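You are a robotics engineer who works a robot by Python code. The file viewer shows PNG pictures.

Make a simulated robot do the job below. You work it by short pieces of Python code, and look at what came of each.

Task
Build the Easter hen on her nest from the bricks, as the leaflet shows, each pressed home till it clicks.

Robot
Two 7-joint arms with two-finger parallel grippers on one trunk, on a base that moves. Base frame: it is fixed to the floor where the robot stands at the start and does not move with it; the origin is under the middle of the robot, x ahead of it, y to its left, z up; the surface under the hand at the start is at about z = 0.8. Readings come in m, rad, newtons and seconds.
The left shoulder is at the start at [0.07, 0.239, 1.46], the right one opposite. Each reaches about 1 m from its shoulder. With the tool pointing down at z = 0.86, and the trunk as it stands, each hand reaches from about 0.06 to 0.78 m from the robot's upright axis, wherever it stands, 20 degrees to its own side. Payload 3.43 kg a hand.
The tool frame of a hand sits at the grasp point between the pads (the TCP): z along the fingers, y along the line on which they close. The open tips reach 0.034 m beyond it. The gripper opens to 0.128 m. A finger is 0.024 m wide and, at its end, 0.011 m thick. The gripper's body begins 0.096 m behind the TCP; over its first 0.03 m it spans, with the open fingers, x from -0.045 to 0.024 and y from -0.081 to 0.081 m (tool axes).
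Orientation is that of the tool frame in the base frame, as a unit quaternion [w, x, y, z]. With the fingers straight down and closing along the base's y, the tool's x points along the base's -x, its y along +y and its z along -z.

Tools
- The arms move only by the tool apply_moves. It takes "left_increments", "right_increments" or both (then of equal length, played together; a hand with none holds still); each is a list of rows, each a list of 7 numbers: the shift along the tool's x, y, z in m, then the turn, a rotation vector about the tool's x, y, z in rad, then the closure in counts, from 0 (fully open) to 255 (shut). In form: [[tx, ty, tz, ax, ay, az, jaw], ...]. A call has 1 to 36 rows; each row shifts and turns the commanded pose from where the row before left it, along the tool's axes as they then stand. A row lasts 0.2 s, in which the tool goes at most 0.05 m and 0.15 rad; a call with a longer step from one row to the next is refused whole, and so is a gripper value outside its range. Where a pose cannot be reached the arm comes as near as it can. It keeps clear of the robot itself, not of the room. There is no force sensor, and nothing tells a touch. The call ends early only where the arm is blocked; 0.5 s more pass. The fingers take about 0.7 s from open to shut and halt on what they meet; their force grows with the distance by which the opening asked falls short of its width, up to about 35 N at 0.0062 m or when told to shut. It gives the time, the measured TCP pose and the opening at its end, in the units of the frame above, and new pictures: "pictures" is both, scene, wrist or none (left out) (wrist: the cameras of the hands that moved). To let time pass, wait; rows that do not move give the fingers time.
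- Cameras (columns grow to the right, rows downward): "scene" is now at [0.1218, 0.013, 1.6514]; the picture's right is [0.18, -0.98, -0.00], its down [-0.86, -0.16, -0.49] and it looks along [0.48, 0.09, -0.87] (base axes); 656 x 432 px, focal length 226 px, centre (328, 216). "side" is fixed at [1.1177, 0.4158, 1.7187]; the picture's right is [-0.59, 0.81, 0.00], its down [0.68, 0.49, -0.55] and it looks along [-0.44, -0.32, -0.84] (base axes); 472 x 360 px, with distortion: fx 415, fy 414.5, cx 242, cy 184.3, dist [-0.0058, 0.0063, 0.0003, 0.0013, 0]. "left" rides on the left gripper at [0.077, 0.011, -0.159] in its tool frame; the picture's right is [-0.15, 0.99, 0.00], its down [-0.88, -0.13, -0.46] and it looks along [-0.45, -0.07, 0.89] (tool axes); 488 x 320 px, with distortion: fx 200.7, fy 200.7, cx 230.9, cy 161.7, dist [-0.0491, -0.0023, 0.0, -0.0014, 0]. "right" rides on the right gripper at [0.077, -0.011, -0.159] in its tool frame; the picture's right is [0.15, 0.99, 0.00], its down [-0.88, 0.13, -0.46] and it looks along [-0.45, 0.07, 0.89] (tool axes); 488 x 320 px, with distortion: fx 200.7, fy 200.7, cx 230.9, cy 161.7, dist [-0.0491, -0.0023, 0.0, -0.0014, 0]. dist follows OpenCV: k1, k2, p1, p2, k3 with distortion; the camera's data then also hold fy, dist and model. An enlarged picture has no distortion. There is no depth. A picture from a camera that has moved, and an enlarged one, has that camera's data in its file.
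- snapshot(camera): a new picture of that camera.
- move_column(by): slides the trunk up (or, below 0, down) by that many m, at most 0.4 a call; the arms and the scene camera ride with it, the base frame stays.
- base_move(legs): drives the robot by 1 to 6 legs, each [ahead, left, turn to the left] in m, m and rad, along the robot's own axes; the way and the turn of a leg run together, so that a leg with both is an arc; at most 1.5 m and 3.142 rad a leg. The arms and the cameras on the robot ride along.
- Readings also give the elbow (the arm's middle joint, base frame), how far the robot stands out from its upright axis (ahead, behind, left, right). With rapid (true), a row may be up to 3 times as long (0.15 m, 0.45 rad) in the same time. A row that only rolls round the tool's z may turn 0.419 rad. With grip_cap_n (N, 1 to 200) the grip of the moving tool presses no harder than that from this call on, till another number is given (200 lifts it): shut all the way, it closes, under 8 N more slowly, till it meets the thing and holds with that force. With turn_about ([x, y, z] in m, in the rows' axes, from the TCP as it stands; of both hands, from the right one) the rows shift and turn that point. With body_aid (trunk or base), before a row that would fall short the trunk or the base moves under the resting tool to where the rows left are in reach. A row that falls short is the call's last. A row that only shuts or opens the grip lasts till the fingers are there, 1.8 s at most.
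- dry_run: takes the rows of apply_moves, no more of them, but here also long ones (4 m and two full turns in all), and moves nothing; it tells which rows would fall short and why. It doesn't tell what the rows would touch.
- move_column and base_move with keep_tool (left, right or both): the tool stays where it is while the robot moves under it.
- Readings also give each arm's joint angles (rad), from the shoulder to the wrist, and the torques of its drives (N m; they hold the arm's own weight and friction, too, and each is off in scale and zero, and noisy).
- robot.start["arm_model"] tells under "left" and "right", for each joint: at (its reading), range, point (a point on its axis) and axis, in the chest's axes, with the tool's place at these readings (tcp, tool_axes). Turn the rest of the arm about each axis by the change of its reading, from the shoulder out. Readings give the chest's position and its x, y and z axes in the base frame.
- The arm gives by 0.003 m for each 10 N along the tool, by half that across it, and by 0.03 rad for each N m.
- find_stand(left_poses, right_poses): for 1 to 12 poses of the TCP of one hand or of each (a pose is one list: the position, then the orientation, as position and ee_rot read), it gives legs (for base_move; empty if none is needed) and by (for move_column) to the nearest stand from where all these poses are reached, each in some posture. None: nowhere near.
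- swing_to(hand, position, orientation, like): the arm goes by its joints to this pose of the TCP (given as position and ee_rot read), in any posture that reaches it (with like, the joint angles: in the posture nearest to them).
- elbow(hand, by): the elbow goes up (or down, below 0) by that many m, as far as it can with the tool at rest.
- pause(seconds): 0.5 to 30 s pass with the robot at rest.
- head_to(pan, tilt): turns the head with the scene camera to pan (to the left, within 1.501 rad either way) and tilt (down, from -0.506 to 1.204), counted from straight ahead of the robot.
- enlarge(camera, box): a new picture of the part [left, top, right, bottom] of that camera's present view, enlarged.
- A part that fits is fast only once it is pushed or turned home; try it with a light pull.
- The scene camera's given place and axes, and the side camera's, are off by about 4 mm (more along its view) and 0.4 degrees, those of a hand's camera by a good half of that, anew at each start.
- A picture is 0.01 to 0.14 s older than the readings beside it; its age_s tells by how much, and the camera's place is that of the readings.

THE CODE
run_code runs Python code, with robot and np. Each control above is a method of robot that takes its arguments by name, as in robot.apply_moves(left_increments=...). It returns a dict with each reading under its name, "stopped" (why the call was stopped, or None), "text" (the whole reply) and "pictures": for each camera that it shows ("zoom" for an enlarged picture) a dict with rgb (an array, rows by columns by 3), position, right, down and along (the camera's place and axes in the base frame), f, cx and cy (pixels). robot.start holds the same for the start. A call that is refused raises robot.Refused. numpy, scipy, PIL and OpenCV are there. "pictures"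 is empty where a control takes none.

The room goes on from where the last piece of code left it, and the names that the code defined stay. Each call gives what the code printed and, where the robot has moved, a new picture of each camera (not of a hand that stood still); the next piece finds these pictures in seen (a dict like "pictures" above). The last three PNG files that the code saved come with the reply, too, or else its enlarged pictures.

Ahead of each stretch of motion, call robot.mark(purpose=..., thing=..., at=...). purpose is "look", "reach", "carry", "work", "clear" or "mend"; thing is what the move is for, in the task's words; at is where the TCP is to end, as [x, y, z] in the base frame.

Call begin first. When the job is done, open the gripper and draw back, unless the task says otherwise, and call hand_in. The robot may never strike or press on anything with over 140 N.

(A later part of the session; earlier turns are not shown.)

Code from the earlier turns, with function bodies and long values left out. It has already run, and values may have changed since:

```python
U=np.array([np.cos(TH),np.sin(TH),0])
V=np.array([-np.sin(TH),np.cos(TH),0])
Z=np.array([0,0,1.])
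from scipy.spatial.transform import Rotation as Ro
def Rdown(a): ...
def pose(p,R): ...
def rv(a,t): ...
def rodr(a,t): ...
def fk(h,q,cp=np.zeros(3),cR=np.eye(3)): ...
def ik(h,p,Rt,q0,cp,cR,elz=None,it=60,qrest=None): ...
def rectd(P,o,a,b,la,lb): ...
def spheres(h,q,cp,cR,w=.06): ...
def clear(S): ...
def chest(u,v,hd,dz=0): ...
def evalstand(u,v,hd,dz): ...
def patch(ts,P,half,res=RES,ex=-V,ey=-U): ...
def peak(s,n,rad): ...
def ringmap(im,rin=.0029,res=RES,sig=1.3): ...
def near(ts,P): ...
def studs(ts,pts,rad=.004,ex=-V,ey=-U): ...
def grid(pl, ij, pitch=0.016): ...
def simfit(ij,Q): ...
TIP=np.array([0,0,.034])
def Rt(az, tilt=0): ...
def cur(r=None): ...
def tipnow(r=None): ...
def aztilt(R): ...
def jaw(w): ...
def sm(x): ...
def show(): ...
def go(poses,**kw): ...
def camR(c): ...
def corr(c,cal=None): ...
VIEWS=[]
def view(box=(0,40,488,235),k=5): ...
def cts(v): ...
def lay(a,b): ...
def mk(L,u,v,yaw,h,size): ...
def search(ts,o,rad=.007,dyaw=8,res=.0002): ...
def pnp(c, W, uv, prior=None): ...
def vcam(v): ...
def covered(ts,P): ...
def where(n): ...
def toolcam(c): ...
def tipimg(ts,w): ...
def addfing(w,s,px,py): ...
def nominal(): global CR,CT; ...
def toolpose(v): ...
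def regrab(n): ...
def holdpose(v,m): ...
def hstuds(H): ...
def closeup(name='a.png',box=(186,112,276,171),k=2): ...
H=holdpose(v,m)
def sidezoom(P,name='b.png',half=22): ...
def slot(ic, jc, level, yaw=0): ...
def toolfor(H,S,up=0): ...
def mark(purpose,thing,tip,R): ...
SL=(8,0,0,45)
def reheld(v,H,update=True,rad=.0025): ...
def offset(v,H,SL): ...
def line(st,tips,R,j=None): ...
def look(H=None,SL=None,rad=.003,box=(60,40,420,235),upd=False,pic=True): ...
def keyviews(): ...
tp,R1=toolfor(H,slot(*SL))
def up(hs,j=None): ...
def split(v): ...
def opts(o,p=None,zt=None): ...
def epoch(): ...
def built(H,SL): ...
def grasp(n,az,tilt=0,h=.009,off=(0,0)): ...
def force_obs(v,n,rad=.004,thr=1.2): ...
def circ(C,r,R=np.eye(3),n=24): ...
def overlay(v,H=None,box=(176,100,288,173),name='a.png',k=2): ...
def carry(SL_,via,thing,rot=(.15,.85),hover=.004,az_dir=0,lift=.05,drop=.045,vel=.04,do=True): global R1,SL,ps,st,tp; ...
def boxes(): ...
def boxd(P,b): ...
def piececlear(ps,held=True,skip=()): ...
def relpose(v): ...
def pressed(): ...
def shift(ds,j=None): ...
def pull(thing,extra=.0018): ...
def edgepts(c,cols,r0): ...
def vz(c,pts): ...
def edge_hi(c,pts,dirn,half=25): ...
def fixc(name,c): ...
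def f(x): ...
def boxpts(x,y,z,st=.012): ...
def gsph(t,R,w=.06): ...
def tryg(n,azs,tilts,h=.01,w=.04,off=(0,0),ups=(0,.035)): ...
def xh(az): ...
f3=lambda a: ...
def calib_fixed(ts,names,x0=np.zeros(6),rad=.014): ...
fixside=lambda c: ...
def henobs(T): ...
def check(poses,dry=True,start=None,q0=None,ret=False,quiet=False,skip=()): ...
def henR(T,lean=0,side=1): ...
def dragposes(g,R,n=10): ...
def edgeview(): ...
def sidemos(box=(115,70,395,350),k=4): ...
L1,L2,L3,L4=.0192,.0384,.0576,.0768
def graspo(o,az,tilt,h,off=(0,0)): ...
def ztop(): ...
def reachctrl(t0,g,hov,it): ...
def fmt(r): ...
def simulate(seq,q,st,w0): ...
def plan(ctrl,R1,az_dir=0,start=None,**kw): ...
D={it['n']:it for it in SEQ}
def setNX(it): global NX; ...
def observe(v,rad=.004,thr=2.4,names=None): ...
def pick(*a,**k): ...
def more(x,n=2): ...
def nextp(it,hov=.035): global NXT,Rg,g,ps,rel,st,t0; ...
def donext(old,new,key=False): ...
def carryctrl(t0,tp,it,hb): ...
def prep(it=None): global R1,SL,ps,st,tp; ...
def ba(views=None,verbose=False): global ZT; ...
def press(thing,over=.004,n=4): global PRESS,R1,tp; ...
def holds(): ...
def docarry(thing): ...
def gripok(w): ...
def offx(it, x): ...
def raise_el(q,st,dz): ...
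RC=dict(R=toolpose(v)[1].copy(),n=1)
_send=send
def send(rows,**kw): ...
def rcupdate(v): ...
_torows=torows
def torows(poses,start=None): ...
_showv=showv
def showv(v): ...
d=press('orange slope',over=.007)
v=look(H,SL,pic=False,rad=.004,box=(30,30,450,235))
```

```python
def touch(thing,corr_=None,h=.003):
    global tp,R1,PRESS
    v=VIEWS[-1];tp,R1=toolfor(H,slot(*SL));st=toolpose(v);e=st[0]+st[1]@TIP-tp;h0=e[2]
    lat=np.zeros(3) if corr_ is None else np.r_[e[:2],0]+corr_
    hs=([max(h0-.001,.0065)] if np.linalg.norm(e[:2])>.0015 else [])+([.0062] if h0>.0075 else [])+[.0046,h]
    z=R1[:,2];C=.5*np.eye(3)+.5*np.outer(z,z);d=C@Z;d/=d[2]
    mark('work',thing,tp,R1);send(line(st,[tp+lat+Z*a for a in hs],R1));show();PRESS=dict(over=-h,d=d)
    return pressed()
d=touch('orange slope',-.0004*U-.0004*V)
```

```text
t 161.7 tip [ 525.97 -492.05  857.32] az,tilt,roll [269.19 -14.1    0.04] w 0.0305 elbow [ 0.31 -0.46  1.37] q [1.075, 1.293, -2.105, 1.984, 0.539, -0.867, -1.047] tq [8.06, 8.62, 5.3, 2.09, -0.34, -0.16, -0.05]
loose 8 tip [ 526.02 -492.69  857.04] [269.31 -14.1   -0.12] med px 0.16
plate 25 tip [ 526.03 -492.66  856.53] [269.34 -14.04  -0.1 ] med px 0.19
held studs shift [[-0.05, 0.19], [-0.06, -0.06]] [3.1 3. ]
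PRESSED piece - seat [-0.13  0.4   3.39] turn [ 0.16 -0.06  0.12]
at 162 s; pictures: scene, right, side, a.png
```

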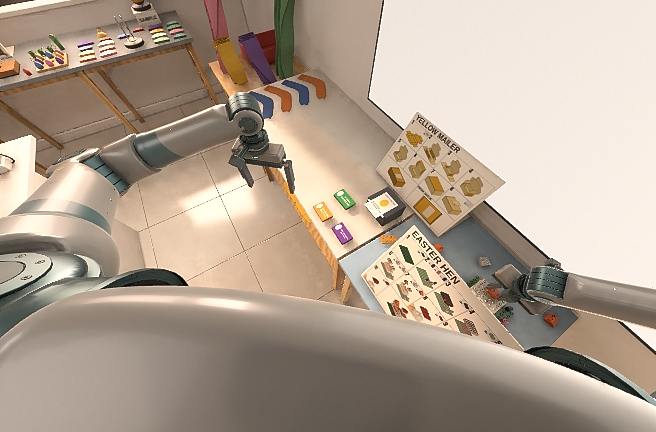

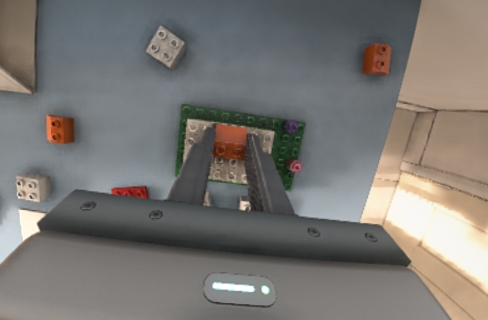

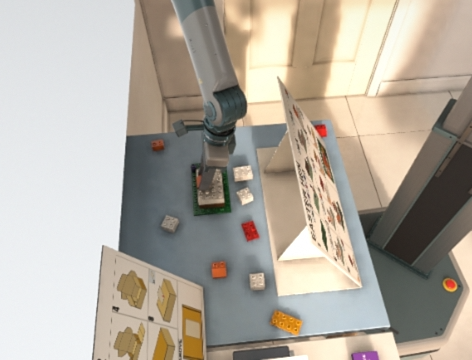

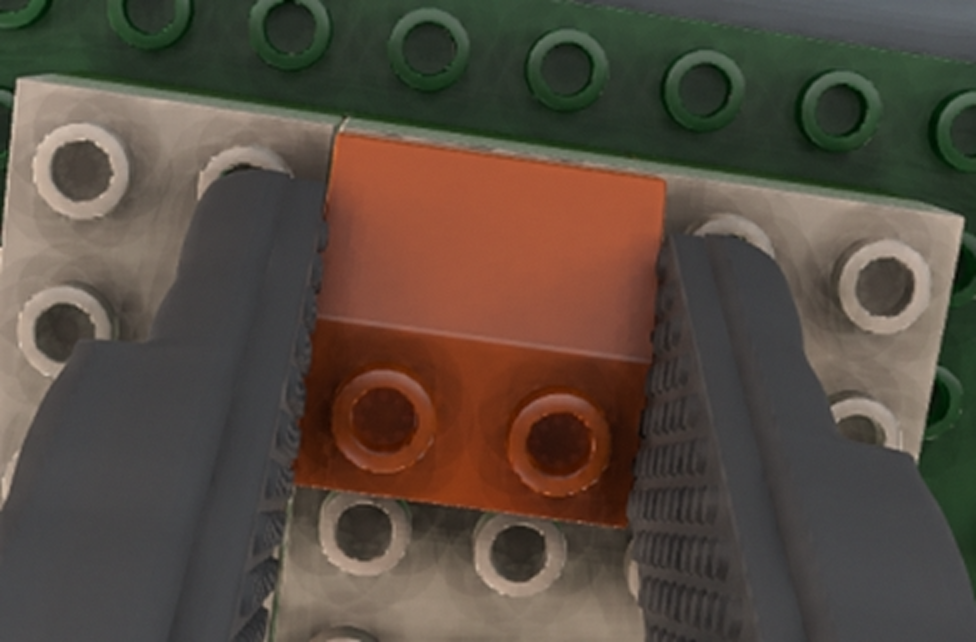

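```python
def home(over,lat=np.zeros(3)):
    x=over-PRESS['over'];dd=-PRESS['d']
    send(shift([lat+dd*.001]+[dd*(x-.001)*f for f in(.25,.35,.27,.13)]));PRESS['over']=over;show();return pressed()
d=home(.007,-.0003*V)
if abs(d[2])<1.0: pull('orange slope',.002);ok=nextp(D['oB'])
```

```text
t 162.8 tip [ 525.84 -492.48  853.36] az,tilt,roll [269.29 -14.36   0.06] w 0.0305 elbow [ 0.31 -0.46  1.37] q [1.065, 1.281, -2.101, 1.969, 0.536, -0.86, -1.042] tq [5.88, 6.47, 3.5, 0.51, -0.01, 0.56, -0.1]
loose 6 tip [ 526.3  -492.94  852.64] [269.25 -14.32  -0.13] med px 0.11
plate 25 tip [ 526.2  -492.85  852.32] [269.2  -14.18  -0.11] med px 0.23
held studs shift [[-0.05, 0.21], [-0.09, -0.0]] [3.2 3. ]
PRESSED piece - seat [ 0.04  0.18 -0.82] turn [ 0.03 -0.06 -0.02]
t 163.9 tip [ 524.99 -492.24  855.03] az,tilt,roll [269.22 -14.11  -0.22] w 0.0305 elbow [ 0.31 -0.46  1.37] q [1.068, 1.29, -2.1, 1.977, 0.539, -0.864, -1.049] tq [8.42, 9.75, 5.67, 2.84, -0.42, -0.29, -0.02]
loose 6 tip [ 526.25 -493.95  854.7 ] [269.33 -14.1   -0.17] med px 0.06
plate 24 tip [ 526.18 -492.84  852.32] [269.2  -14.18  -0.12] med px 0.21
held studs shift [[-0.05, 0.2], [-0.07, -0.02]] [3.1 3. ]
PULL: hand rose (mm) against {'loose': np.float64(2.06), 'plate': np.float64(-0.01)}
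rows 17 ok  mg 0.46 q6 0.86 step 0.12 {'mail': (26, 608)} elb [ 0.46 -0.49  1.3 ] q [ 1.   0.9 -1.8  1.6  1.1 -1.   0.2]
near (mm,row): {('fing', 'built wB_g35'): (4.6, 0.0), ('fing', 'built wA_g40'): (1.4, 0.0), ('fing', 'built wC_g45'): (1.5, 0.0), ('fing', 'built oC_g51'): (3.9, 1.25), ('fing', 'oB'): (6.0, 18.0)}
every row is in reach
at 164 s; pictures: scene, side, a.png
```

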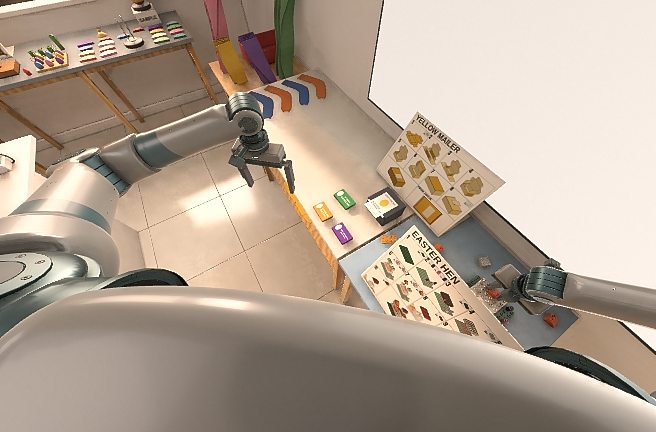

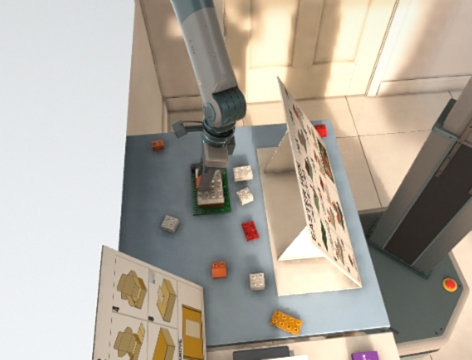

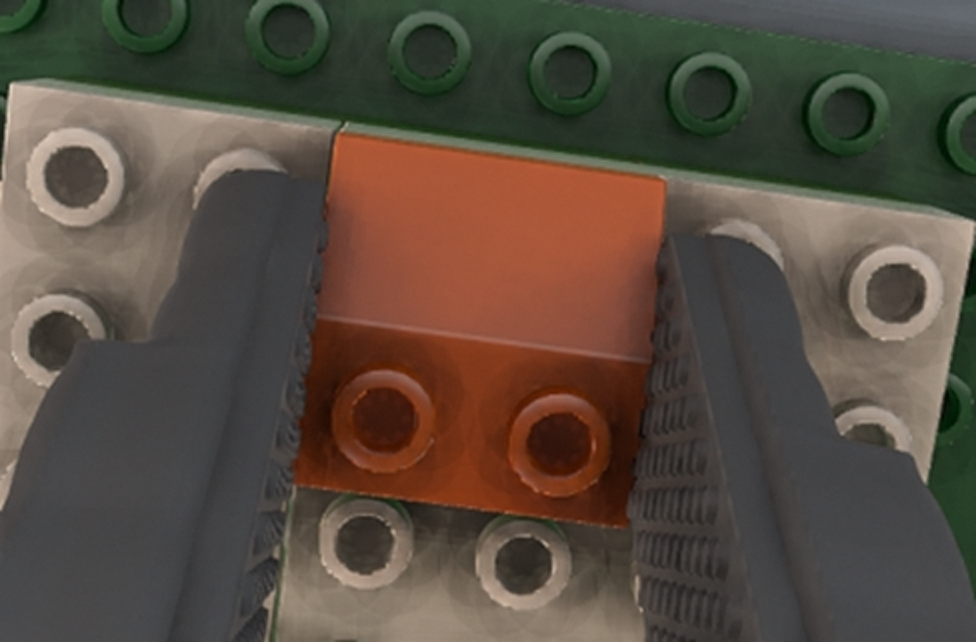

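```python
assert holds() and ok
v=donext('orange slope','orange slope')
NX['off']=(.001,0);NX['aoff']=(0,.003);NX['h']=.0075
v=pick('orange slope',w=.042)
if gripok(.032) and prep(): v=docarry('orange slope')
```

```text
t 168.4 tip [ 741.67 -474.8   841.5 ] az,tilt,roll [179.09  -0.11   0.04] w 0.0435 elbow [ 0.46 -0.49  1.31] q [1.04, 0.901, -1.775, 1.648, 1.134, -1.002, 0.175] tq [16.49, 6.34, 7.47, 1.78, -0.17, -0.02, -0.03]
model q [ 1.03  0.89 -1.76  1.62  1.14 -1.    0.16]
oB [3.8 3.8] [[-0.3, -0.1], [-0.3, -0.2]]
 view 58 11 plate 0 med 0.22 bad 0 d [ 0.09  0.19  0.52 -0.03 -0.1  -0.53] plate ([510.41, -476.75], -0.81)
by camera: tip [ 742.17 -475.95  841.99] az,tilt,roll [179.12  -0.07   0.17]
 turn vs commanded (deg) [-0.02  0.15 -0.14]
oB ([743.86, -475.33], 178.93)
BAD mg 0.78 q6 0.94 step 0.03 {'mail': (15, 628)} elb [ 0.48 -0.48  1.29] q [ 1.   0.8 -1.8  1.5  1.1 -0.9  0.1]
near (mm,row): {('fing', 'oB'): (5.0, 4.0)}
t 170.3 tip [ 743.09 -473.59  806.  ] az,tilt,roll [179.09   0.08   0.21] w 0.0306 elbow [ 0.48 -0.48  1.29] q [1.004, 0.855, -1.801, 1.557, 1.127, -0.934, 0.159] tq [17.19, 6.61, 7.31, 1.77, -0.02, -0.17, -0.09]
wanted [ 742.86 -475.31  806.42]
before ([743.86, -475.33], 178.93)
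oB_g59 [3.8 3.6] [[0.4, 0.3], [0.4, 0.3]]
 view 59 12 plate 0 med 0.4 bad 0 d [ 0.42 -0.37  0.15 -0.38  0.09 -0.39] plate ([510.41, -476.75], -0.81)
by camera: tip [ 743.46 -474.57  804.84] az,tilt,roll [179.16   0.08   0.06]
 turn vs commanded (deg) [-0.07  0.02 -0.33]
in hand: bottom centre [-0.42 -0.03 39.92] yaw rel 0.16
after ([743.89, -474.6], 179.0)
rows 19 ok  mg 0.47 q6 0.77 step 0.14 {'mail': (30, 608)} elb [ 0.31 -0.47  1.39] q [ 1.1  1.3 -2.1  1.9  1.  -0.8 -1.4]
to [269.4   0.1   0.1] [ 526.6 -458.4  859.1]
near (mm,row): {('piece', 'built oC_g51'): (3.0, 18.0), ('fing', 'built oC_g51'): (6.5, 17.0), ('piece', 'built wB_g35'): (5.0, 18.0), ('piece', 'built wA_g40'): (5.8, 18.0), ('piece', 'built wC_g45'): (5.0, 18.0)}
every row is in reach
t 174.6 tip [ 524.49 -457.54  859.5 ] az,tilt,roll [268.84   0.3   -0.12] w 0.0306 elbow [ 0.3  -0.46  1.39] q [1.108, 1.323, -2.068, 1.936, 0.979, -0.771, -1.401] tq [8.27, 8.3, 5.93, 2.29, -0.15, -0.12, 0.0]
model q [ 1.13  1.31 -2.1   1.92  0.98 -0.77 -1.4 ]
 view 60 48 plate 38 med 0.66 bad 0 d [ 0.22 -0.52  1.06 -2.91 -0.47 -0.47] plate ([510.22, -477.09], -0.7)
by camera: tip [ 526.25 -458.27  859.19] az,tilt,roll [268.72   0.27  -0.11]
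 turn vs commanded (deg) [ 0.11 -0.18  0.38]
held studs shift [[0.02, 0.03], [0.04, -0.17]] [3.6 3.5]
piece - seat (u,v,z mm) [-0.11  3.46  9.56] turn about u,v,z [ 0.19 -0.17 -0.74]
at 175 s; pictures: scene, right, side, b.png, a.png
```

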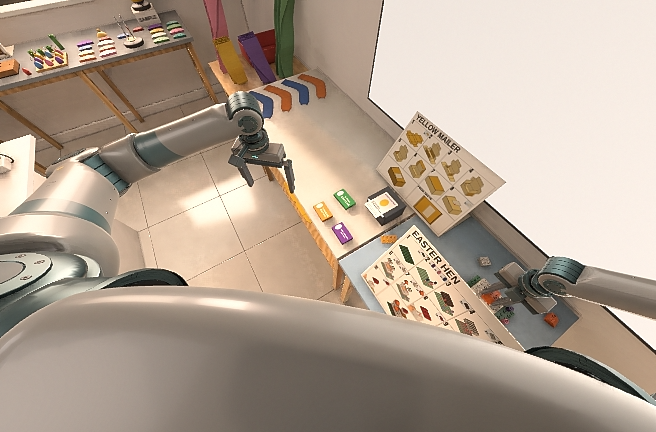

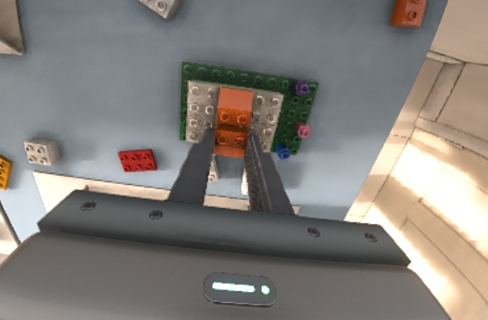

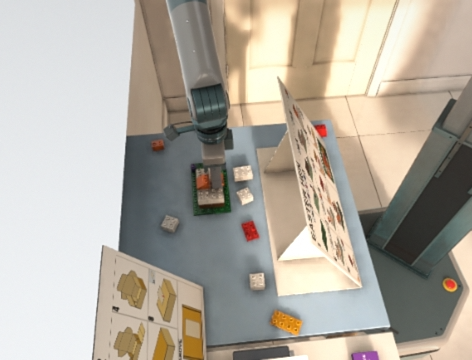

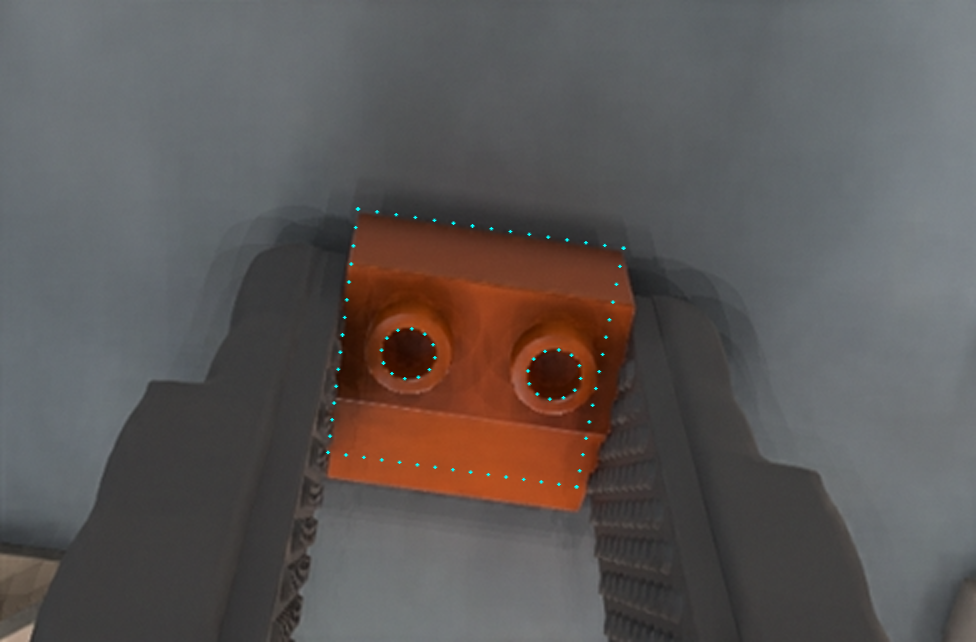

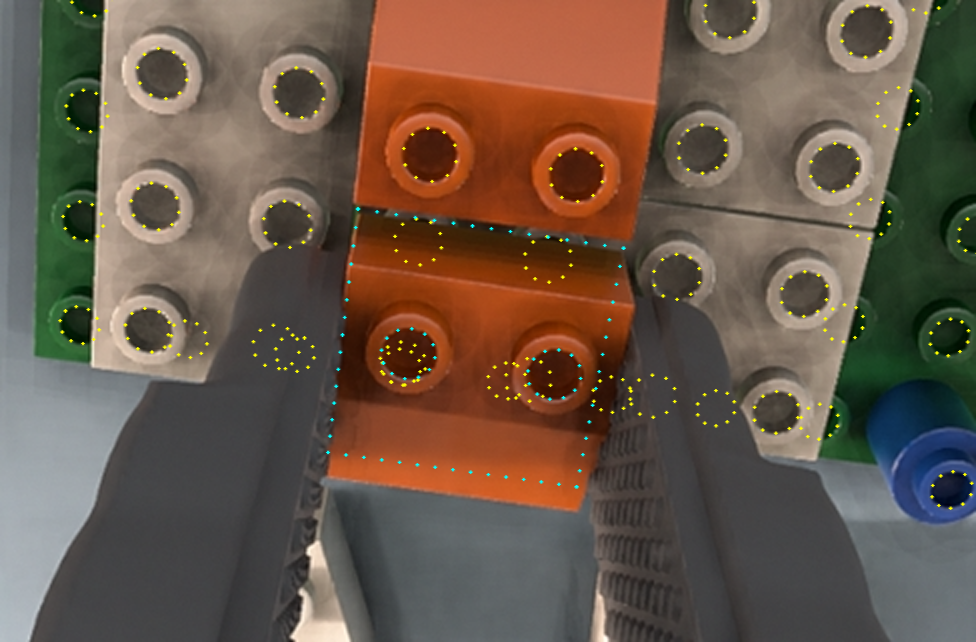

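```python
def seat(thing,over,zt=.0042):
    d=touch(thing,h=zt);lat=-(d[0]*U+d[1]*V)/1000
    if np.hypot(d[0],d[1])>.6:
        send(shift([lat]));show();d=pressed();lat=-(d[0]*U+d[1]*V)/1000
        if np.hypot(d[0],d[1])>.6:print('NOT ALIGNED');return None
    d=home(over,lat*.7)
    if d[2]<.6: pull(thing,.002)
    else: print('NOT SEATED');return None
    return d
d=seat('orange slope',.007)
if d is not None: ok=nextp(D['w23'])
```

```text
t 175.8 tip [ 525.93 -461.25  854.4 ] az,tilt,roll [269.82  -0.2    0.16] w 0.0306 elbow [ 0.3  -0.46  1.38] q [1.1, 1.311, -2.068, 1.918, 0.972, -0.766, -1.414] tq [8.55, 8.48, 5.76, 1.79, -0.17, -0.02, 0.0]
loose 8 tip [ 526.69 -462.6   855.43] [270.04   0.02   0.71] med px 0.26
plate 36 tip [ 526.15 -461.59  854.22] [269.72  -0.04   0.16] med px 0.26
held studs shift [[0.05, -0.02], [0.06, -0.14]] [3.7 3.8]
PRESSED piece - seat [-0.25  0.11  4.58] turn [-0.11  0.1   0.26]
t 177.0 tip [ 526.67 -461.38  850.6 ] az,tilt,roll [269.71  -0.35   0.22] w 0.0306 elbow [ 0.31 -0.47  1.38] q [1.089, 1.299, -2.068, 1.901, 0.972, -0.757, -1.412] tq [4.14, 4.69, 2.45, 1.37, 0.36, 0.62, -0.12]
loose 8 tip [ 526.2  -462.69  850.61] [269.88  -0.14   0.67] med px 0.25
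plate 33 tip [ 526.45 -461.69  849.59] [269.5   -0.15   0.27] med px 0.24
held studs shift [[0.05, -0.01], [0.07, -0.14]] [3.7 3.8]
PRESSED piece - seat [ 0.04 -0.   -0.05] turn [-0.23  0.22  0.03]
t 178.0 tip [ 525.43 -461.98  851.6 ] az,tilt,roll [269.87  -0.09   0.21] w 0.0306 elbow [ 0.3  -0.46  1.38] q [1.091, 1.307, -2.065, 1.911, 0.972, -0.761, -1.414] tq [9.44, 9.59, 6.06, 2.28, -0.08, -0.13, -0.07]
loose 8 tip [ 526.35 -462.47  852.14] [270.11   0.07   0.77] med px 0.29
plate 32 tip [ 526.43 -461.7   849.61] [269.49  -0.14   0.25] med px 0.24
held studs shift [[0.05, -0.01], [0.06, -0.13]] [3.8 3.8]
PULL: hand rose (mm) against {'loose': np.float64(1.53), 'plate': np.float64(0.02)}
rows 7 ok  mg 0.41 q6 0.74 step 0.11 {} elb [ 0.28 -0.45  1.38] q [ 1.   1.4 -2.1  2.   0.7 -0.7 -1.2]
near (mm,row): {('fing', 'built wB_g35'): (2.6, 0.0), ('fing', 'built wA_g40'): (3.6, 0.0), ('fing', 'built wC_g45'): (2.0, 0.0), ('fing', 'built oC_g51'): (4.6, 0.0), ('fing', 'built oB_g59'): (3.7, 1.25), ('fing', 'w23'): (9.0, 8.0)}
every row is in reach
at 178 s; pictures: scene, right, side, a.png
```

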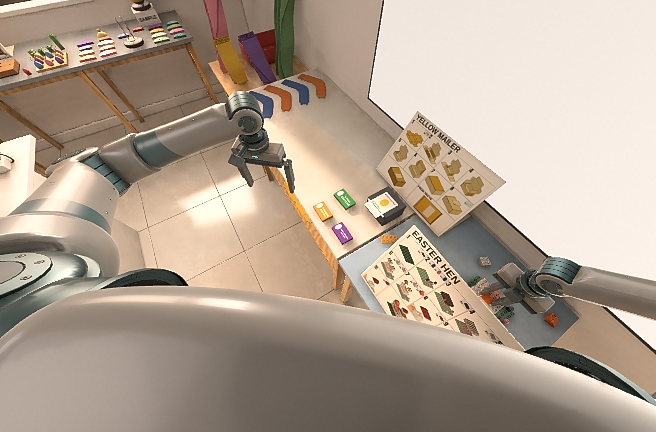

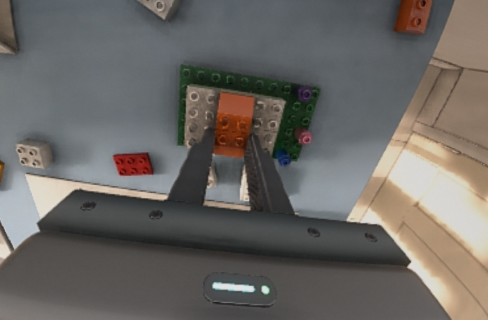

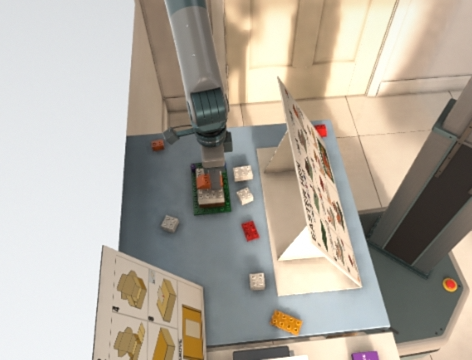

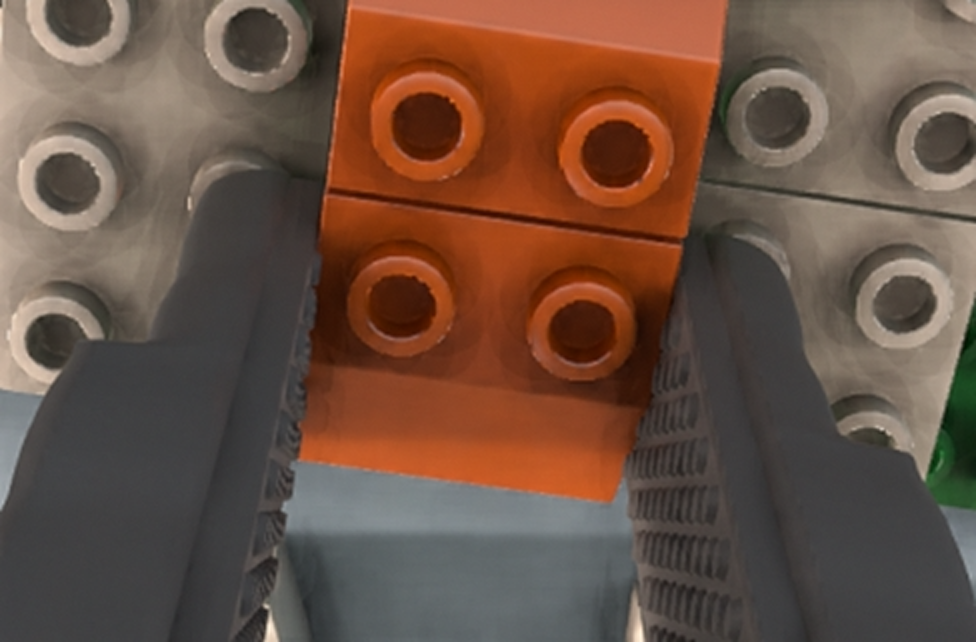

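```python
assert holds()
D['w23'].update(off=(-.006,0),aoff=(.003,0),h=.0085,w=.048);ok=nextp(D['w23']);assert ok
v=donext('orange slope','white 2x3 brick')
v=pick('white 2x3 brick',w=.043)
if gripok(.032) and prep(): v=docarry('white 2x3 brick')
```

```text
rows 7 ok  mg 0.42 q6 0.74 step 0.11 {} elb [ 0.28 -0.45  1.38] q [ 1.   1.4 -2.1  2.   0.7 -0.7 -1.2]
near (mm,row): {('fing', 'built wB_g35'): (2.6, 0.0), ('fing', 'built wA_g40'): (3.6, 0.0), ('fing', 'built wC_g45'): (2.0, 0.0), ('fing', 'built oC_g51'): (4.6, 0.0), ('fing', 'built oB_g59'): (3.7, 1.25), ('fing', 'w23'): (8.0, 8.0)}
every row is in reach
t 180.5 tip [ 481.08 -392.62  842.  ] az,tilt,roll [272.48   0.17  -0.42] w 0.0484 elbow [ 0.28 -0.45  1.38] q [1.0, 1.365, -2.133, 2.054, 0.693, -0.726, -1.227] tq [5.75, 10.2, 4.32, 2.94, -0.19, 0.03, -0.04]
model q [ 0.99  1.35 -2.12  2.04  0.71 -0.74 -1.24]
w23 [4.9 4.8 5.  4.9 5.  4.9] [[-0.0, -0.3], [-0.0, -0.3], [0.0, -0.4], [0.0, -0.3], [0.1, -0.4], [0.1, -0.3]]
 view 64 51 plate 35 med 0.59 bad 0 d [ 0.14 -0.18  0.18 -2.05 -0.75 -0.76] plate ([509.78, -477.44], -0.32)
by camera: tip [ 481.89 -392.42  843.05] az,tilt,roll [272.59   0.28  -0.58]
 turn vs commanded (deg) [ 0.06 -0.2   0.06]
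w23 ([481.65, -387.77], 92.6)
ok  mg 0.43 q6 0.68 step 0.03 {'hen': (40, 22)} elb [ 0.3  -0.46  1.36] q [ 0.9  1.3 -2.1  2.   0.7 -0.7 -1.2]
near (mm,row): {('fing', 'w23'): (5.5, 4.0)}
t 182.3 tip [ 481.67 -394.58  806.6 ] az,tilt,roll [272.59  -0.3    0.13] w 0.0305 elbow [ 0.3  -0.46  1.36] q [0.946, 1.279, -2.15, 1.96, 0.623, -0.677, -1.138] tq [6.32, 10.43, 3.93, 3.25, -0.19, -0.17, -0.04]
wanted [ 481.92 -393.77  807.42]
before ([481.65, -387.77], 92.6)
w23_g65 [3.6 3.7 3.2 3.4 4.8 4.7] [[1.7, 1.0], [1.6, 1.0], [1.6, 1.2], [1.6, 1.3], [1.8, 1.4], [1.7, 1.4]]
 view 65 47 plate 31 med 0.74 bad 3 d [ 0.   -0.87  1.7  -1.7  -2.24 -1.13] plate ([511.84, -477.13], -0.33)
by camera: tip [ 484.08 -393.73  806.22] az,tilt,roll [272.6   -0.3   -0.06]
 turn vs commanded (deg) [0.11 0.13 0.05]
in hand: bottom centre [-6.79 -0.05 41.27] yaw rel -179.76
after ([483.82, -386.98], 92.36)
rows 18 ok  mg 0.39 q6 0.68 step 0.11 {'hen': (40, 22)} elb [ 0.32 -0.47  1.37] q [ 1.   1.3 -1.9  1.9  1.1 -0.8  0.1]
to [179.9  -0.3  -0.1] [ 564.1 -477.4  860.5]
near (mm,row): {('piece', 'built oC_g51'): (3.0, 17.0), ('piece', 'built oB_g59'): (3.0, 17.0), ('fing', 'built oB_g59'): (8.1, 16.0), ('fing', 'built oC_g51'): (8.3, 16.0), ('piece', 'built wB_g35'): (5.8, 17.0), ('piece', 'built wA_g40'): (5.8, 17.0), ('piece', 'built wC_g45'): (5.0, 17.0)}
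every row is in reach
t 186.4 tip [ 560.78 -477.06  860.9 ] az,tilt,roll [180.18  -0.19  -0.17] w 0.0305 elbow [ 0.32 -0.47  1.37] q [1.049, 1.269, -1.923, 1.881, 1.049, -0.845, 0.091] tq [9.73, 9.09, 6.18, 1.71, 0.0, -0.03, -0.09]
model q [ 1.04  1.25 -1.91  1.86  1.06 -0.85  0.09]
 view 66 32 plate 23 med 0.58 bad 1 d [-0.32 -0.92  1.3  -2.05 -0.04  0.47] plate ([509.88, -477.73], -0.53)
by camera: tip [ 562.11 -478.41  860.01] az,tilt,roll [180.19  -0.09  -0.15]
 turn vs commanded (deg) [ 0.19 -0.09 -0.23]
held studs shift [[-0.01, 0.04], [-0.1, -0.05], [-0.02, 0.14], [-0.06, 0.07], [0.01, 0.19], [-0.1, 0.18]] [3.8 3.9 3.6 3.7 4.3 4.3]
piece - seat (u,v,z mm) [ 3.02 -0.21  9.01] turn about u,v,z [-0.09 -0.2   0.48]
at 186 s; pictures: scene, right, side, b.png, a.png
```

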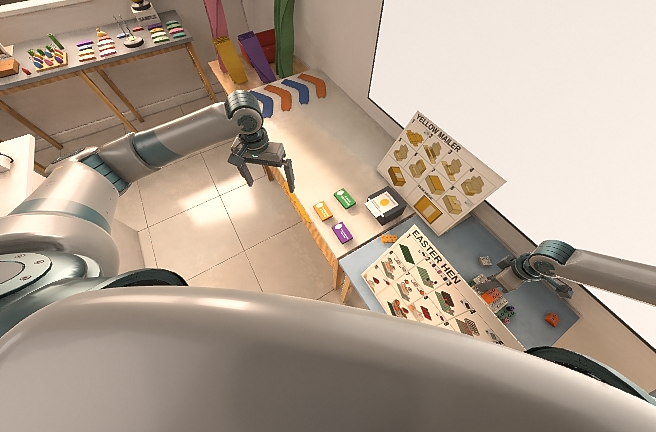

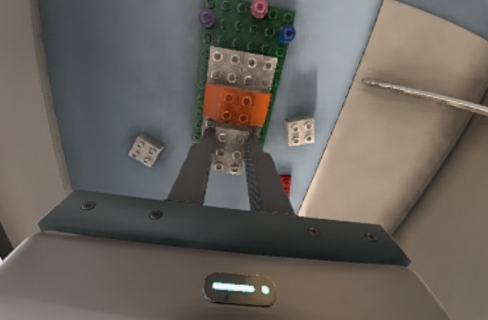

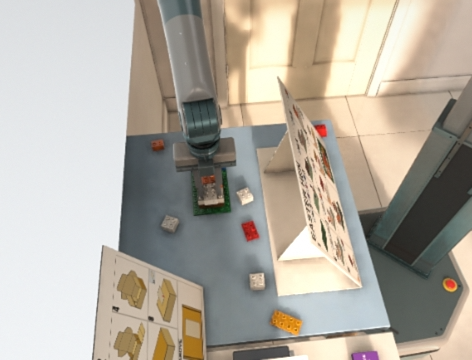

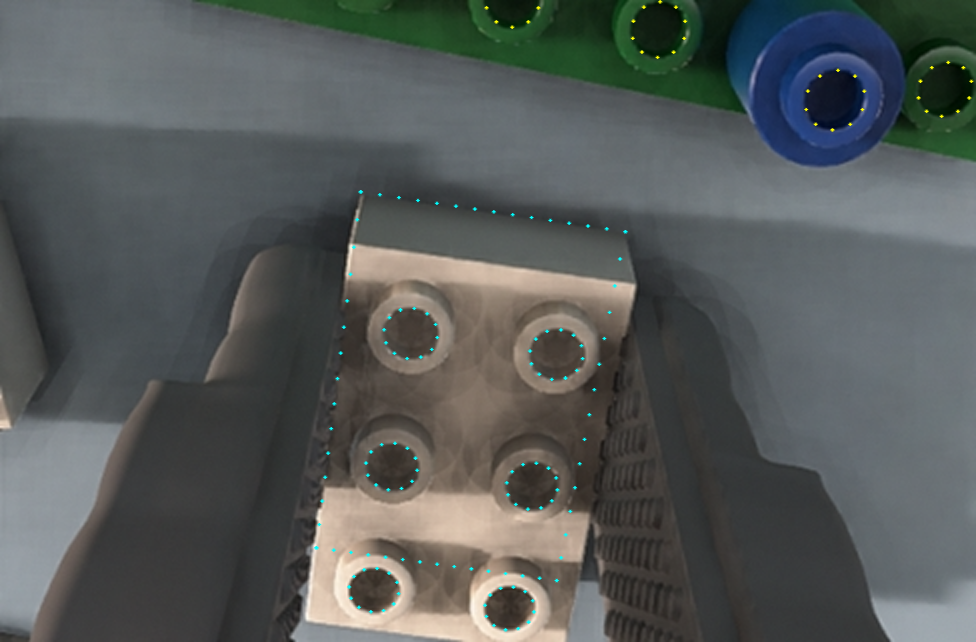

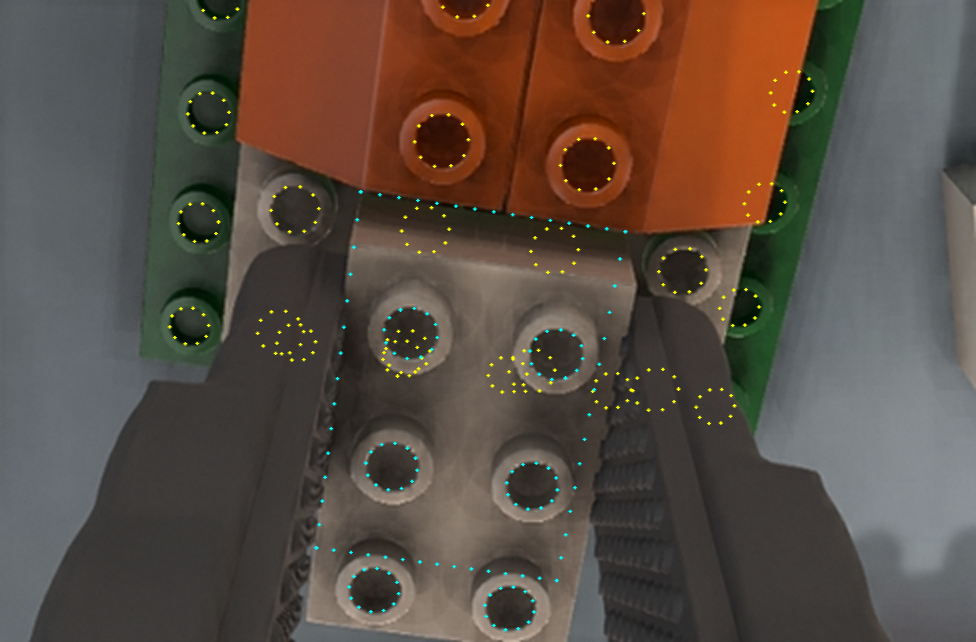

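```python
reheld(v,H,True)
d=seat('white 2x3 brick',.007)
D['w22A'].update(aoff=(-.003,0),h=.0085,w=.046)
if d is not None: ok=nextp(D['w22A'])
```

```text
held studs shift [[-0.01, 0.04], [-0.1, -0.05], [-0.02, 0.14], [-0.06, 0.07], [0.01, 0.19], [-0.1, 0.18]] [3.8 3.9 3.6 3.7 4.3 4.3]
t 187.4 tip [ 559.75 -476.24  854.5 ] az,tilt,roll [179.2   -0.21   0.08] w 0.0305 elbow [ 0.32 -0.47  1.36] q [1.037, 1.267, -1.922, 1.873, 1.045, -0.834, 0.106] tq [9.6, 9.26, 6.34, 1.93, -0.17, -0.01, -0.02]
loose 9 tip [ 559.51 -478.22  855.38] [179.21  -0.12   0.07] med px 0.1
plate 20 tip [ 559.52 -478.3   855.41] [179.14   0.02   0.05] med px 0.31
held studs shift [[-0.01, 0.01], [0.02, -0.05], [0.05, 0.05], [0.05, -0.1], [0.01, 0.01], [0.01, -0.01]] [3.9 3.9 3.5 3.9 4.4 4.4]
PRESSED piece - seat [ 0.4  -0.11  4.42] turn [ 0.1  -0.32 -0.25]
t 188.4 tip [ 557.79 -478.27  851.7 ] az,tilt,roll [179.31  -0.3   -0.13] w 0.0305 elbow [ 0.32 -0.47  1.36] q [1.026, 1.26, -1.92, 1.857, 1.044, -0.826, 0.105] tq [5.64, 6.92, 3.61, 0.33, -0.02, 0.35, -0.07]
loose 9 tip [ 558.83 -478.61  850.89] [179.19  -0.16  -0.11] med px 0.12
plate 17 tip [ 559.27 -478.16  850.99] [179.37  -0.02  -0.11] med px 0.3
held studs shift [[-0.01, 0.01], [0.02, -0.06], [0.07, 0.05], [0.06, -0.11], [-0.0, 0.02], [0.0, -0.01]] [3.8 3.8 3.5 3.8 4.3 4.2]
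PRESSED piece - seat [ 0.14  0.04 -0.  ] turn [-0.05 -0.27 -0.01]
t 189.4 tip [ 558.66 -476.88  853.1 ] az,tilt,roll [179.2   -0.07   0.15] w 0.0305 elbow [ 0.32 -0.47  1.36] q [1.028, 1.265, -1.918, 1.868, 1.044, -0.829, 0.105] tq [10.76, 10.15, 6.74, 2.2, 0.0, -0.14, -0.07]
loose 9 tip [ 558.44 -478.38  851.97] [179.2   -0.08   0.06] med px 0.11
plate 14 tip [ 559.26 -478.14  851.  ] [179.39  -0.05  -0.11] med px 0.32
held studs shift [[-0.01, 0.02], [0.04, -0.05], [0.08, 0.03], [0.04, -0.1], [-0.01, 0.01], [0.03, -0.0]] [3.9 3.8 3.7 3.9 4.3 4.3]
PULL: hand rose (mm) against {'loose': np.float64(1.08), 'plate': np.float64(0.01)}
rows 18 ok  mg 0.41 q6 0.82 step 0.13 {} elb [ 0.34 -0.48  1.36] q [ 1.1  1.2 -2.2  2.   0.8 -0.8 -1.5]
near (mm,row): {('fing', 'built wB_g35'): (5.7, 0.0), ('fing', 'built wA_g40'): (5.6, 0.0), ('fing', 'built wC_g45'): (2.6, 0.0), ('fing', 'built oC_g51'): (4.8, 0.0), ('fing', 'built oB_g59'): (4.8, 1.25), ('fing', 'built w23_g65'): (3.5, 0.0), ('fing', 'w22A'): (7.0, 19.0)}
every row is in reach
at 189 s; pictures: scene, right, side, a.png
```

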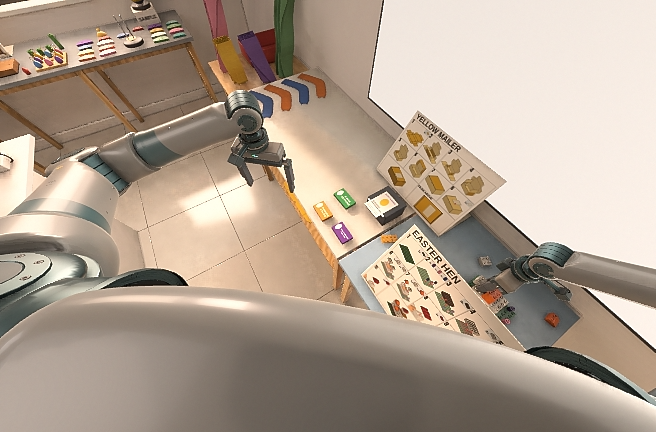

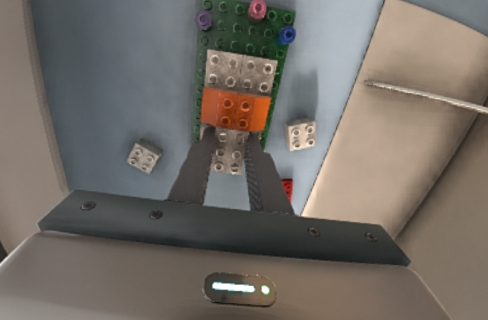

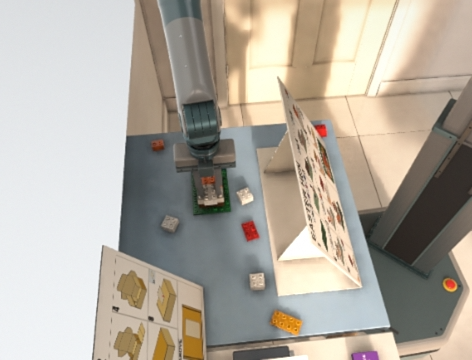

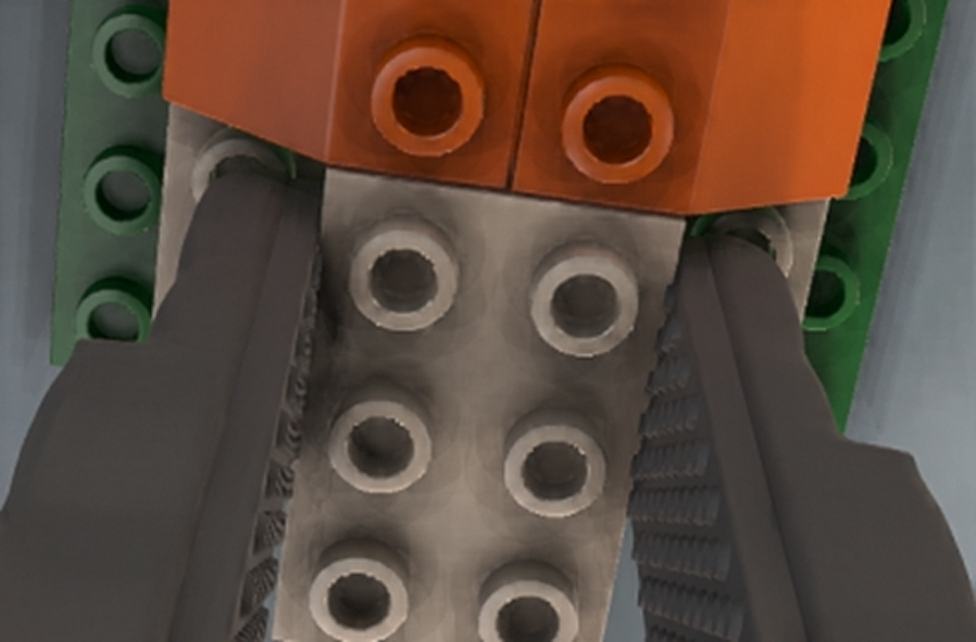

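```python
assert holds() and ok
v=donext('white 2x3 brick','white 2x2 brick')
v=pick('white 2x2 brick',w=.043)
if gripok(.032) and prep(): v=docarry('white 2x2 brick')
```

```text
t 194.2 tip [ 553.26 -390.47  843.9 ] az,tilt,roll [289.93  -0.17   0.2 ] w 0.0456 elbow [ 0.34 -0.47  1.36] q [1.084, 1.213, -2.149, 2.053, 0.742, -0.831, -1.433] tq [8.75, 8.47, 5.29, 3.69, -0.16, -0.04, 0.01]
model q [ 1.1   1.21 -2.16  2.04  0.77 -0.82 -1.45]
w22A [4.6 4.7 4.7 4.8] [[0.5, -0.2], [0.5, -0.2], [0.5, -0.2], [0.5, -0.2]]
 view 70 56 plate 42 med 0.62 bad 4 d [ 0.38 -0.07  0.62 -1.31 -0.36 -0.09] plate ([509.41, -477.8], -0.73)
by camera: tip [ 553.29 -390.4   843.2 ] az,tilt,roll [289.98  -0.07   0.22]
 turn vs commanded (deg) [-0.01 -0.15  0.06]
w22A ([553.36, -391.18], 20.09)
ok  mg 0.41 q6 0.76 step 0.03 {'hen': (36, 22)} elb [ 0.36 -0.48  1.34] q [ 1.   1.1 -2.2  1.9  0.7 -0.8 -1.4]
near (mm,row): {('fing', 'w22A'): (5.5, 4.0)}
t 196.1 tip [ 552.94 -392.24  807.2 ] az,tilt,roll [290.51  -0.28   0.17] w 0.0305 elbow [ 0.36 -0.48  1.34] q [1.042, 1.15, -2.175, 1.96, 0.705, -0.761, -1.4] tq [10.09, 8.26, 4.21, 2.95, -0.05, -0.05, -0.06]
wanted [ 553.36 -391.18  807.42]
before ([553.36, -391.18], 20.09)
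w22A_g71 [3.6 2.8 3.4 3.2] [[0.1, 0.5], [-0.2, 0.8], [0.0, 0.7], [-0.2, 0.8]]
 view 71 44 plate 34 med 0.61 bad 1 d [ 0.01 -0.41  0.79  1.61 -1.85 -0.94] plate ([510.47, -477.97], -0.74)
by camera: tip [ 554.38 -391.99  807.57] az,tilt,roll [290.41  -0.21   0.03]
 turn vs commanded (deg) [-0.04  0.07 -0.26]
in hand: bottom centre [-1.15  0.02 42.65] yaw rel -90.24
after ([553.97, -390.95], 20.65)
rows 20 ok  mg 0.39 q6 0.75 step 0.11 {'hen': (37, 22)} elb [ 0.27 -0.45  1.39] q [ 1.   1.4 -1.9  1.9  1.  -0.8  0. ]
to [179.   -0.2   0. ] [ 490.4 -477.8  861.9]
near (mm,row): {('piece', 'built oC_g51'): (3.0, 19.0), ('piece', 'built oB_g59'): (3.0, 19.0), ('fing', 'built oC_g51'): (8.2, 19.0), ('fing', 'built oB_g59'): (8.0, 18.25), ('piece', 'built wB_g35'): (5.0, 19.0), ('piece', 'built wA_g40'): (5.0, 19.0)}
every row is in reach
t 200.5 tip [ 488.43 -476.71  862.6 ] az,tilt,roll [179.2   -0.36   0.02] w 0.0305 elbow [ 0.27 -0.45  1.39] q [0.988, 1.4, -1.93, 1.897, 1.037, -0.757, 0.019] tq [6.85, 10.93, 5.78, 1.52, -0.07, -0.05, -0.04]
model q [ 1.    1.38 -1.95  1.88  1.05 -0.75  0.02]
 view 72 31 plate 29 med 0.83 bad 0 d [ 0.3  -0.09  1.48 -2.31  0.63 -0.48] plate ([508.99, -478.25], -0.71)
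by camera: tip [ 489.12 -477.73  861.7 ] az,tilt,roll [179.16  -0.29   0.09]
 turn vs commanded (deg) [-0.09  0.15 -0.38]
held studs shift [[0.02, -0.05], [-0.01, -0.02], [-0.09, -0.06], [-0.19, 0.03]] [4.  4.  3.7 3.7]
piece - seat (u,v,z mm) [-2.77  0.34  9.33] turn about u,v,z [0.06 0.08 0.12]
at 201 s; pictures: scene, right, side, b.png, a.png
```

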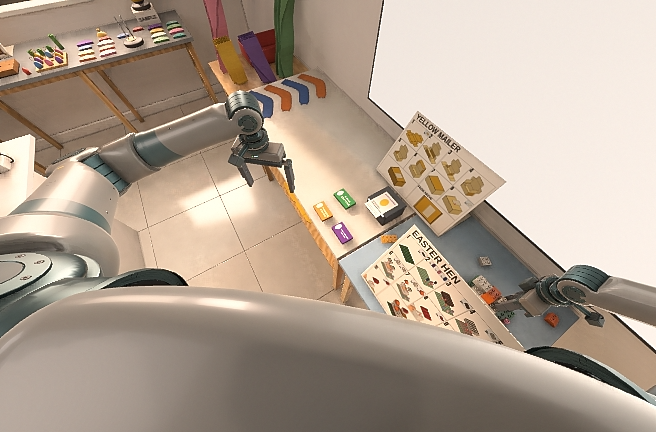

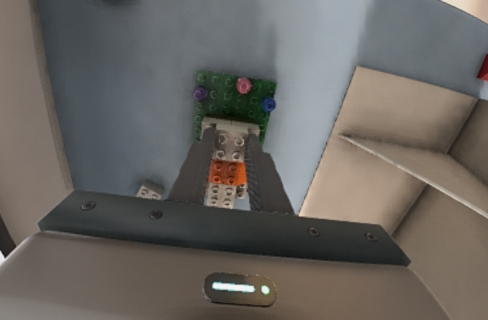

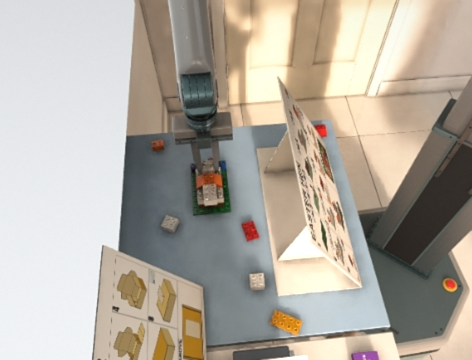

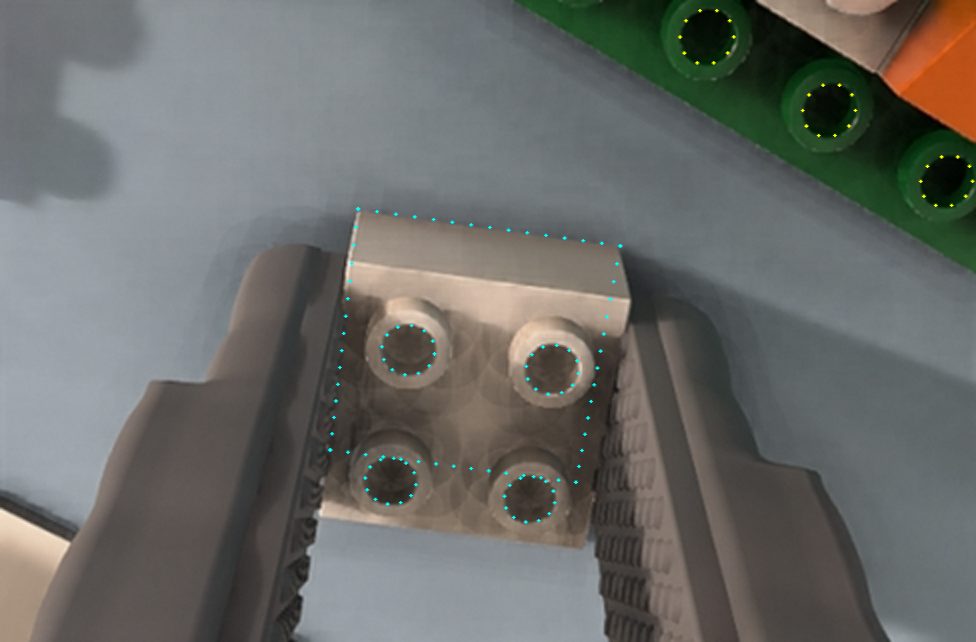

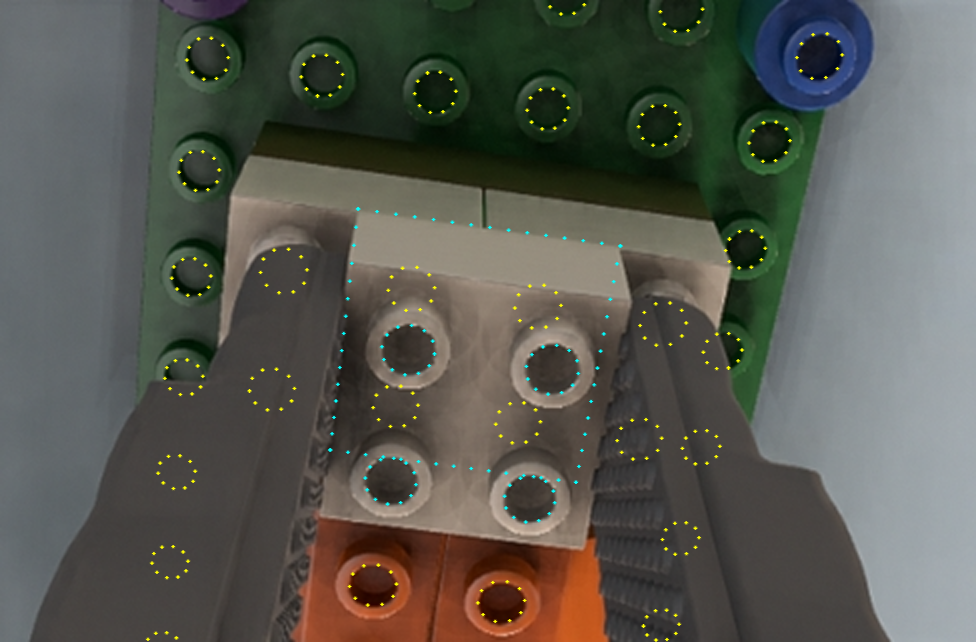

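```python
def pull(thing,extra=.002):
    mark('work',thing,tp+Z*extra,R1);o=PRESS['over'];d=PRESS['d'];z0=tipnow()[2];c0=VIEWS[-1]['raw'][0]['position'][2]
    send(shift([d*o*.55,d*o*.45+Z*extra*.4,Z*extra*.6]));show()
    v=view((60,40,420,235));v['key']=False;observe(v,.003);a=split(v);b=PRESS['o'];reheld(v,H,False);v['obs']=[]
    dz={k:float(((a[k][0]+a[k][1]@TIP-b[k][0]-b[k][1]@TIP)[2]*1000).round(2)) for k in a if k in b};dz['read']=round(float((tipnow()[2]-z0+v['raw'][0]['position'][2]-c0)*500),2)
    print('PULL: hand rose (mm) against',dz);PRESS['lift']=float(np.clip(dz.get('loose',(dz['read']+1.6)/2),.3,2.2))/1000;PRESS['dz']=dz;return dz
def holds():
    z=PRESS['dz'];return abs(z['plate'])<.4 and z.get('loose',z['read'])>.35
d=seat('white 2x2 brick',.007)
D['w22C'].update(SL=(5.5,2.5,L3,0),h=.0085,w=.046)
if d is not None: ok=nextp(D['w22C'])
```

```text
t 201.5 tip [ 491.9  -476.85  857.3 ] az,tilt,roll [178.58   0.11  -0.04] w 0.0305 elbow [ 0.28 -0.45  1.39] q [0.977, 1.389, -1.929, 1.888, 1.025, -0.744, 0.04] tq [6.8, 11.14, 5.86, 1.56, -0.19, -0.11, -0.01]
plate 29 tip [ 491.84 -478.26  857.03] [178.64   0.34  -0.03] med px 0.31
held studs shift [[-0.01, -0.04], [-0.01, -0.05], [-0.06, -0.07], [-0.14, 0.0]] [3.8 3.9 3.8 3.6]
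PRESSED piece - seat [ 0.05 -0.22  4.66] turn [-0.07 -0.55 -0.4 ]
t 202.8 tip [ 492.33 -477.62  852.9 ] az,tilt,roll [178.69   0.09  -0.4 ] w 0.0305 elbow [ 0.28 -0.45  1.38] q [0.967, 1.379, -1.929, 1.874, 1.021, -0.735, 0.042] tq [4.1, 7.35, 2.71, 1.21, 0.33, 0.22, -0.03]
plate 29 tip [ 492.18 -477.96  852.03] [178.7    0.15  -0.23] med px 0.22
held studs shift [[0.01, -0.05], [-0.01, -0.05], [-0.04, -0.07], [-0.12, 0.01]] [3.8 3.9 3.9 3.6]
PRESSED piece - seat [ 0.36  0.05 -0.34] turn [-0.27 -0.35 -0.34]
t 204.0 tip [ 493.27 -477.35  855.9 ] az,tilt,roll [178.69   0.03  -0.25] w 0.0305 elbow [ 0.27 -0.45  1.39] q [0.969, 1.386, -1.925, 1.885, 1.021, -0.744, 0.042] tq [8.09, 11.91, 6.34, 1.67, 0.02, -0.15, -0.12]
plate 27 tip [ 492.18 -478.    852.03] [178.77   0.13  -0.06] med px 0.28
held studs shift [[-0.01, -0.04], [-0.01, -0.05], [-0.06, -0.07], [-0.12, 0.01]] [3.7 3.9 3.7 3.6]
PULL: hand rose (mm) against {'plate': 0.0, 'read': 3.1}
rows 17 ok  mg 0.51 q6 0.74 step 0.10 {'hen': (44, 22)} elb [ 0.53 -0.49  1.31] q [ 1.2  0.8 -2.   1.8  1.1 -1.  -1. ]
near (mm,row): {('fing', 'built wB_g35'): (3.7, 0.0), ('fing', 'built wA_g40'): (3.9, 0.0), ('fing', 'built oC_g51'): (5.0, 0.0), ('fing', 'built oB_g59'): (4.5, 1.25), ('fing', 'built w22A_g71'): (3.7, 0.0), ('fing', 'w22C'): (7.0, 18.0)}
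every row is in reach
at 204 s; pictures: scene, right, side, a.png
```

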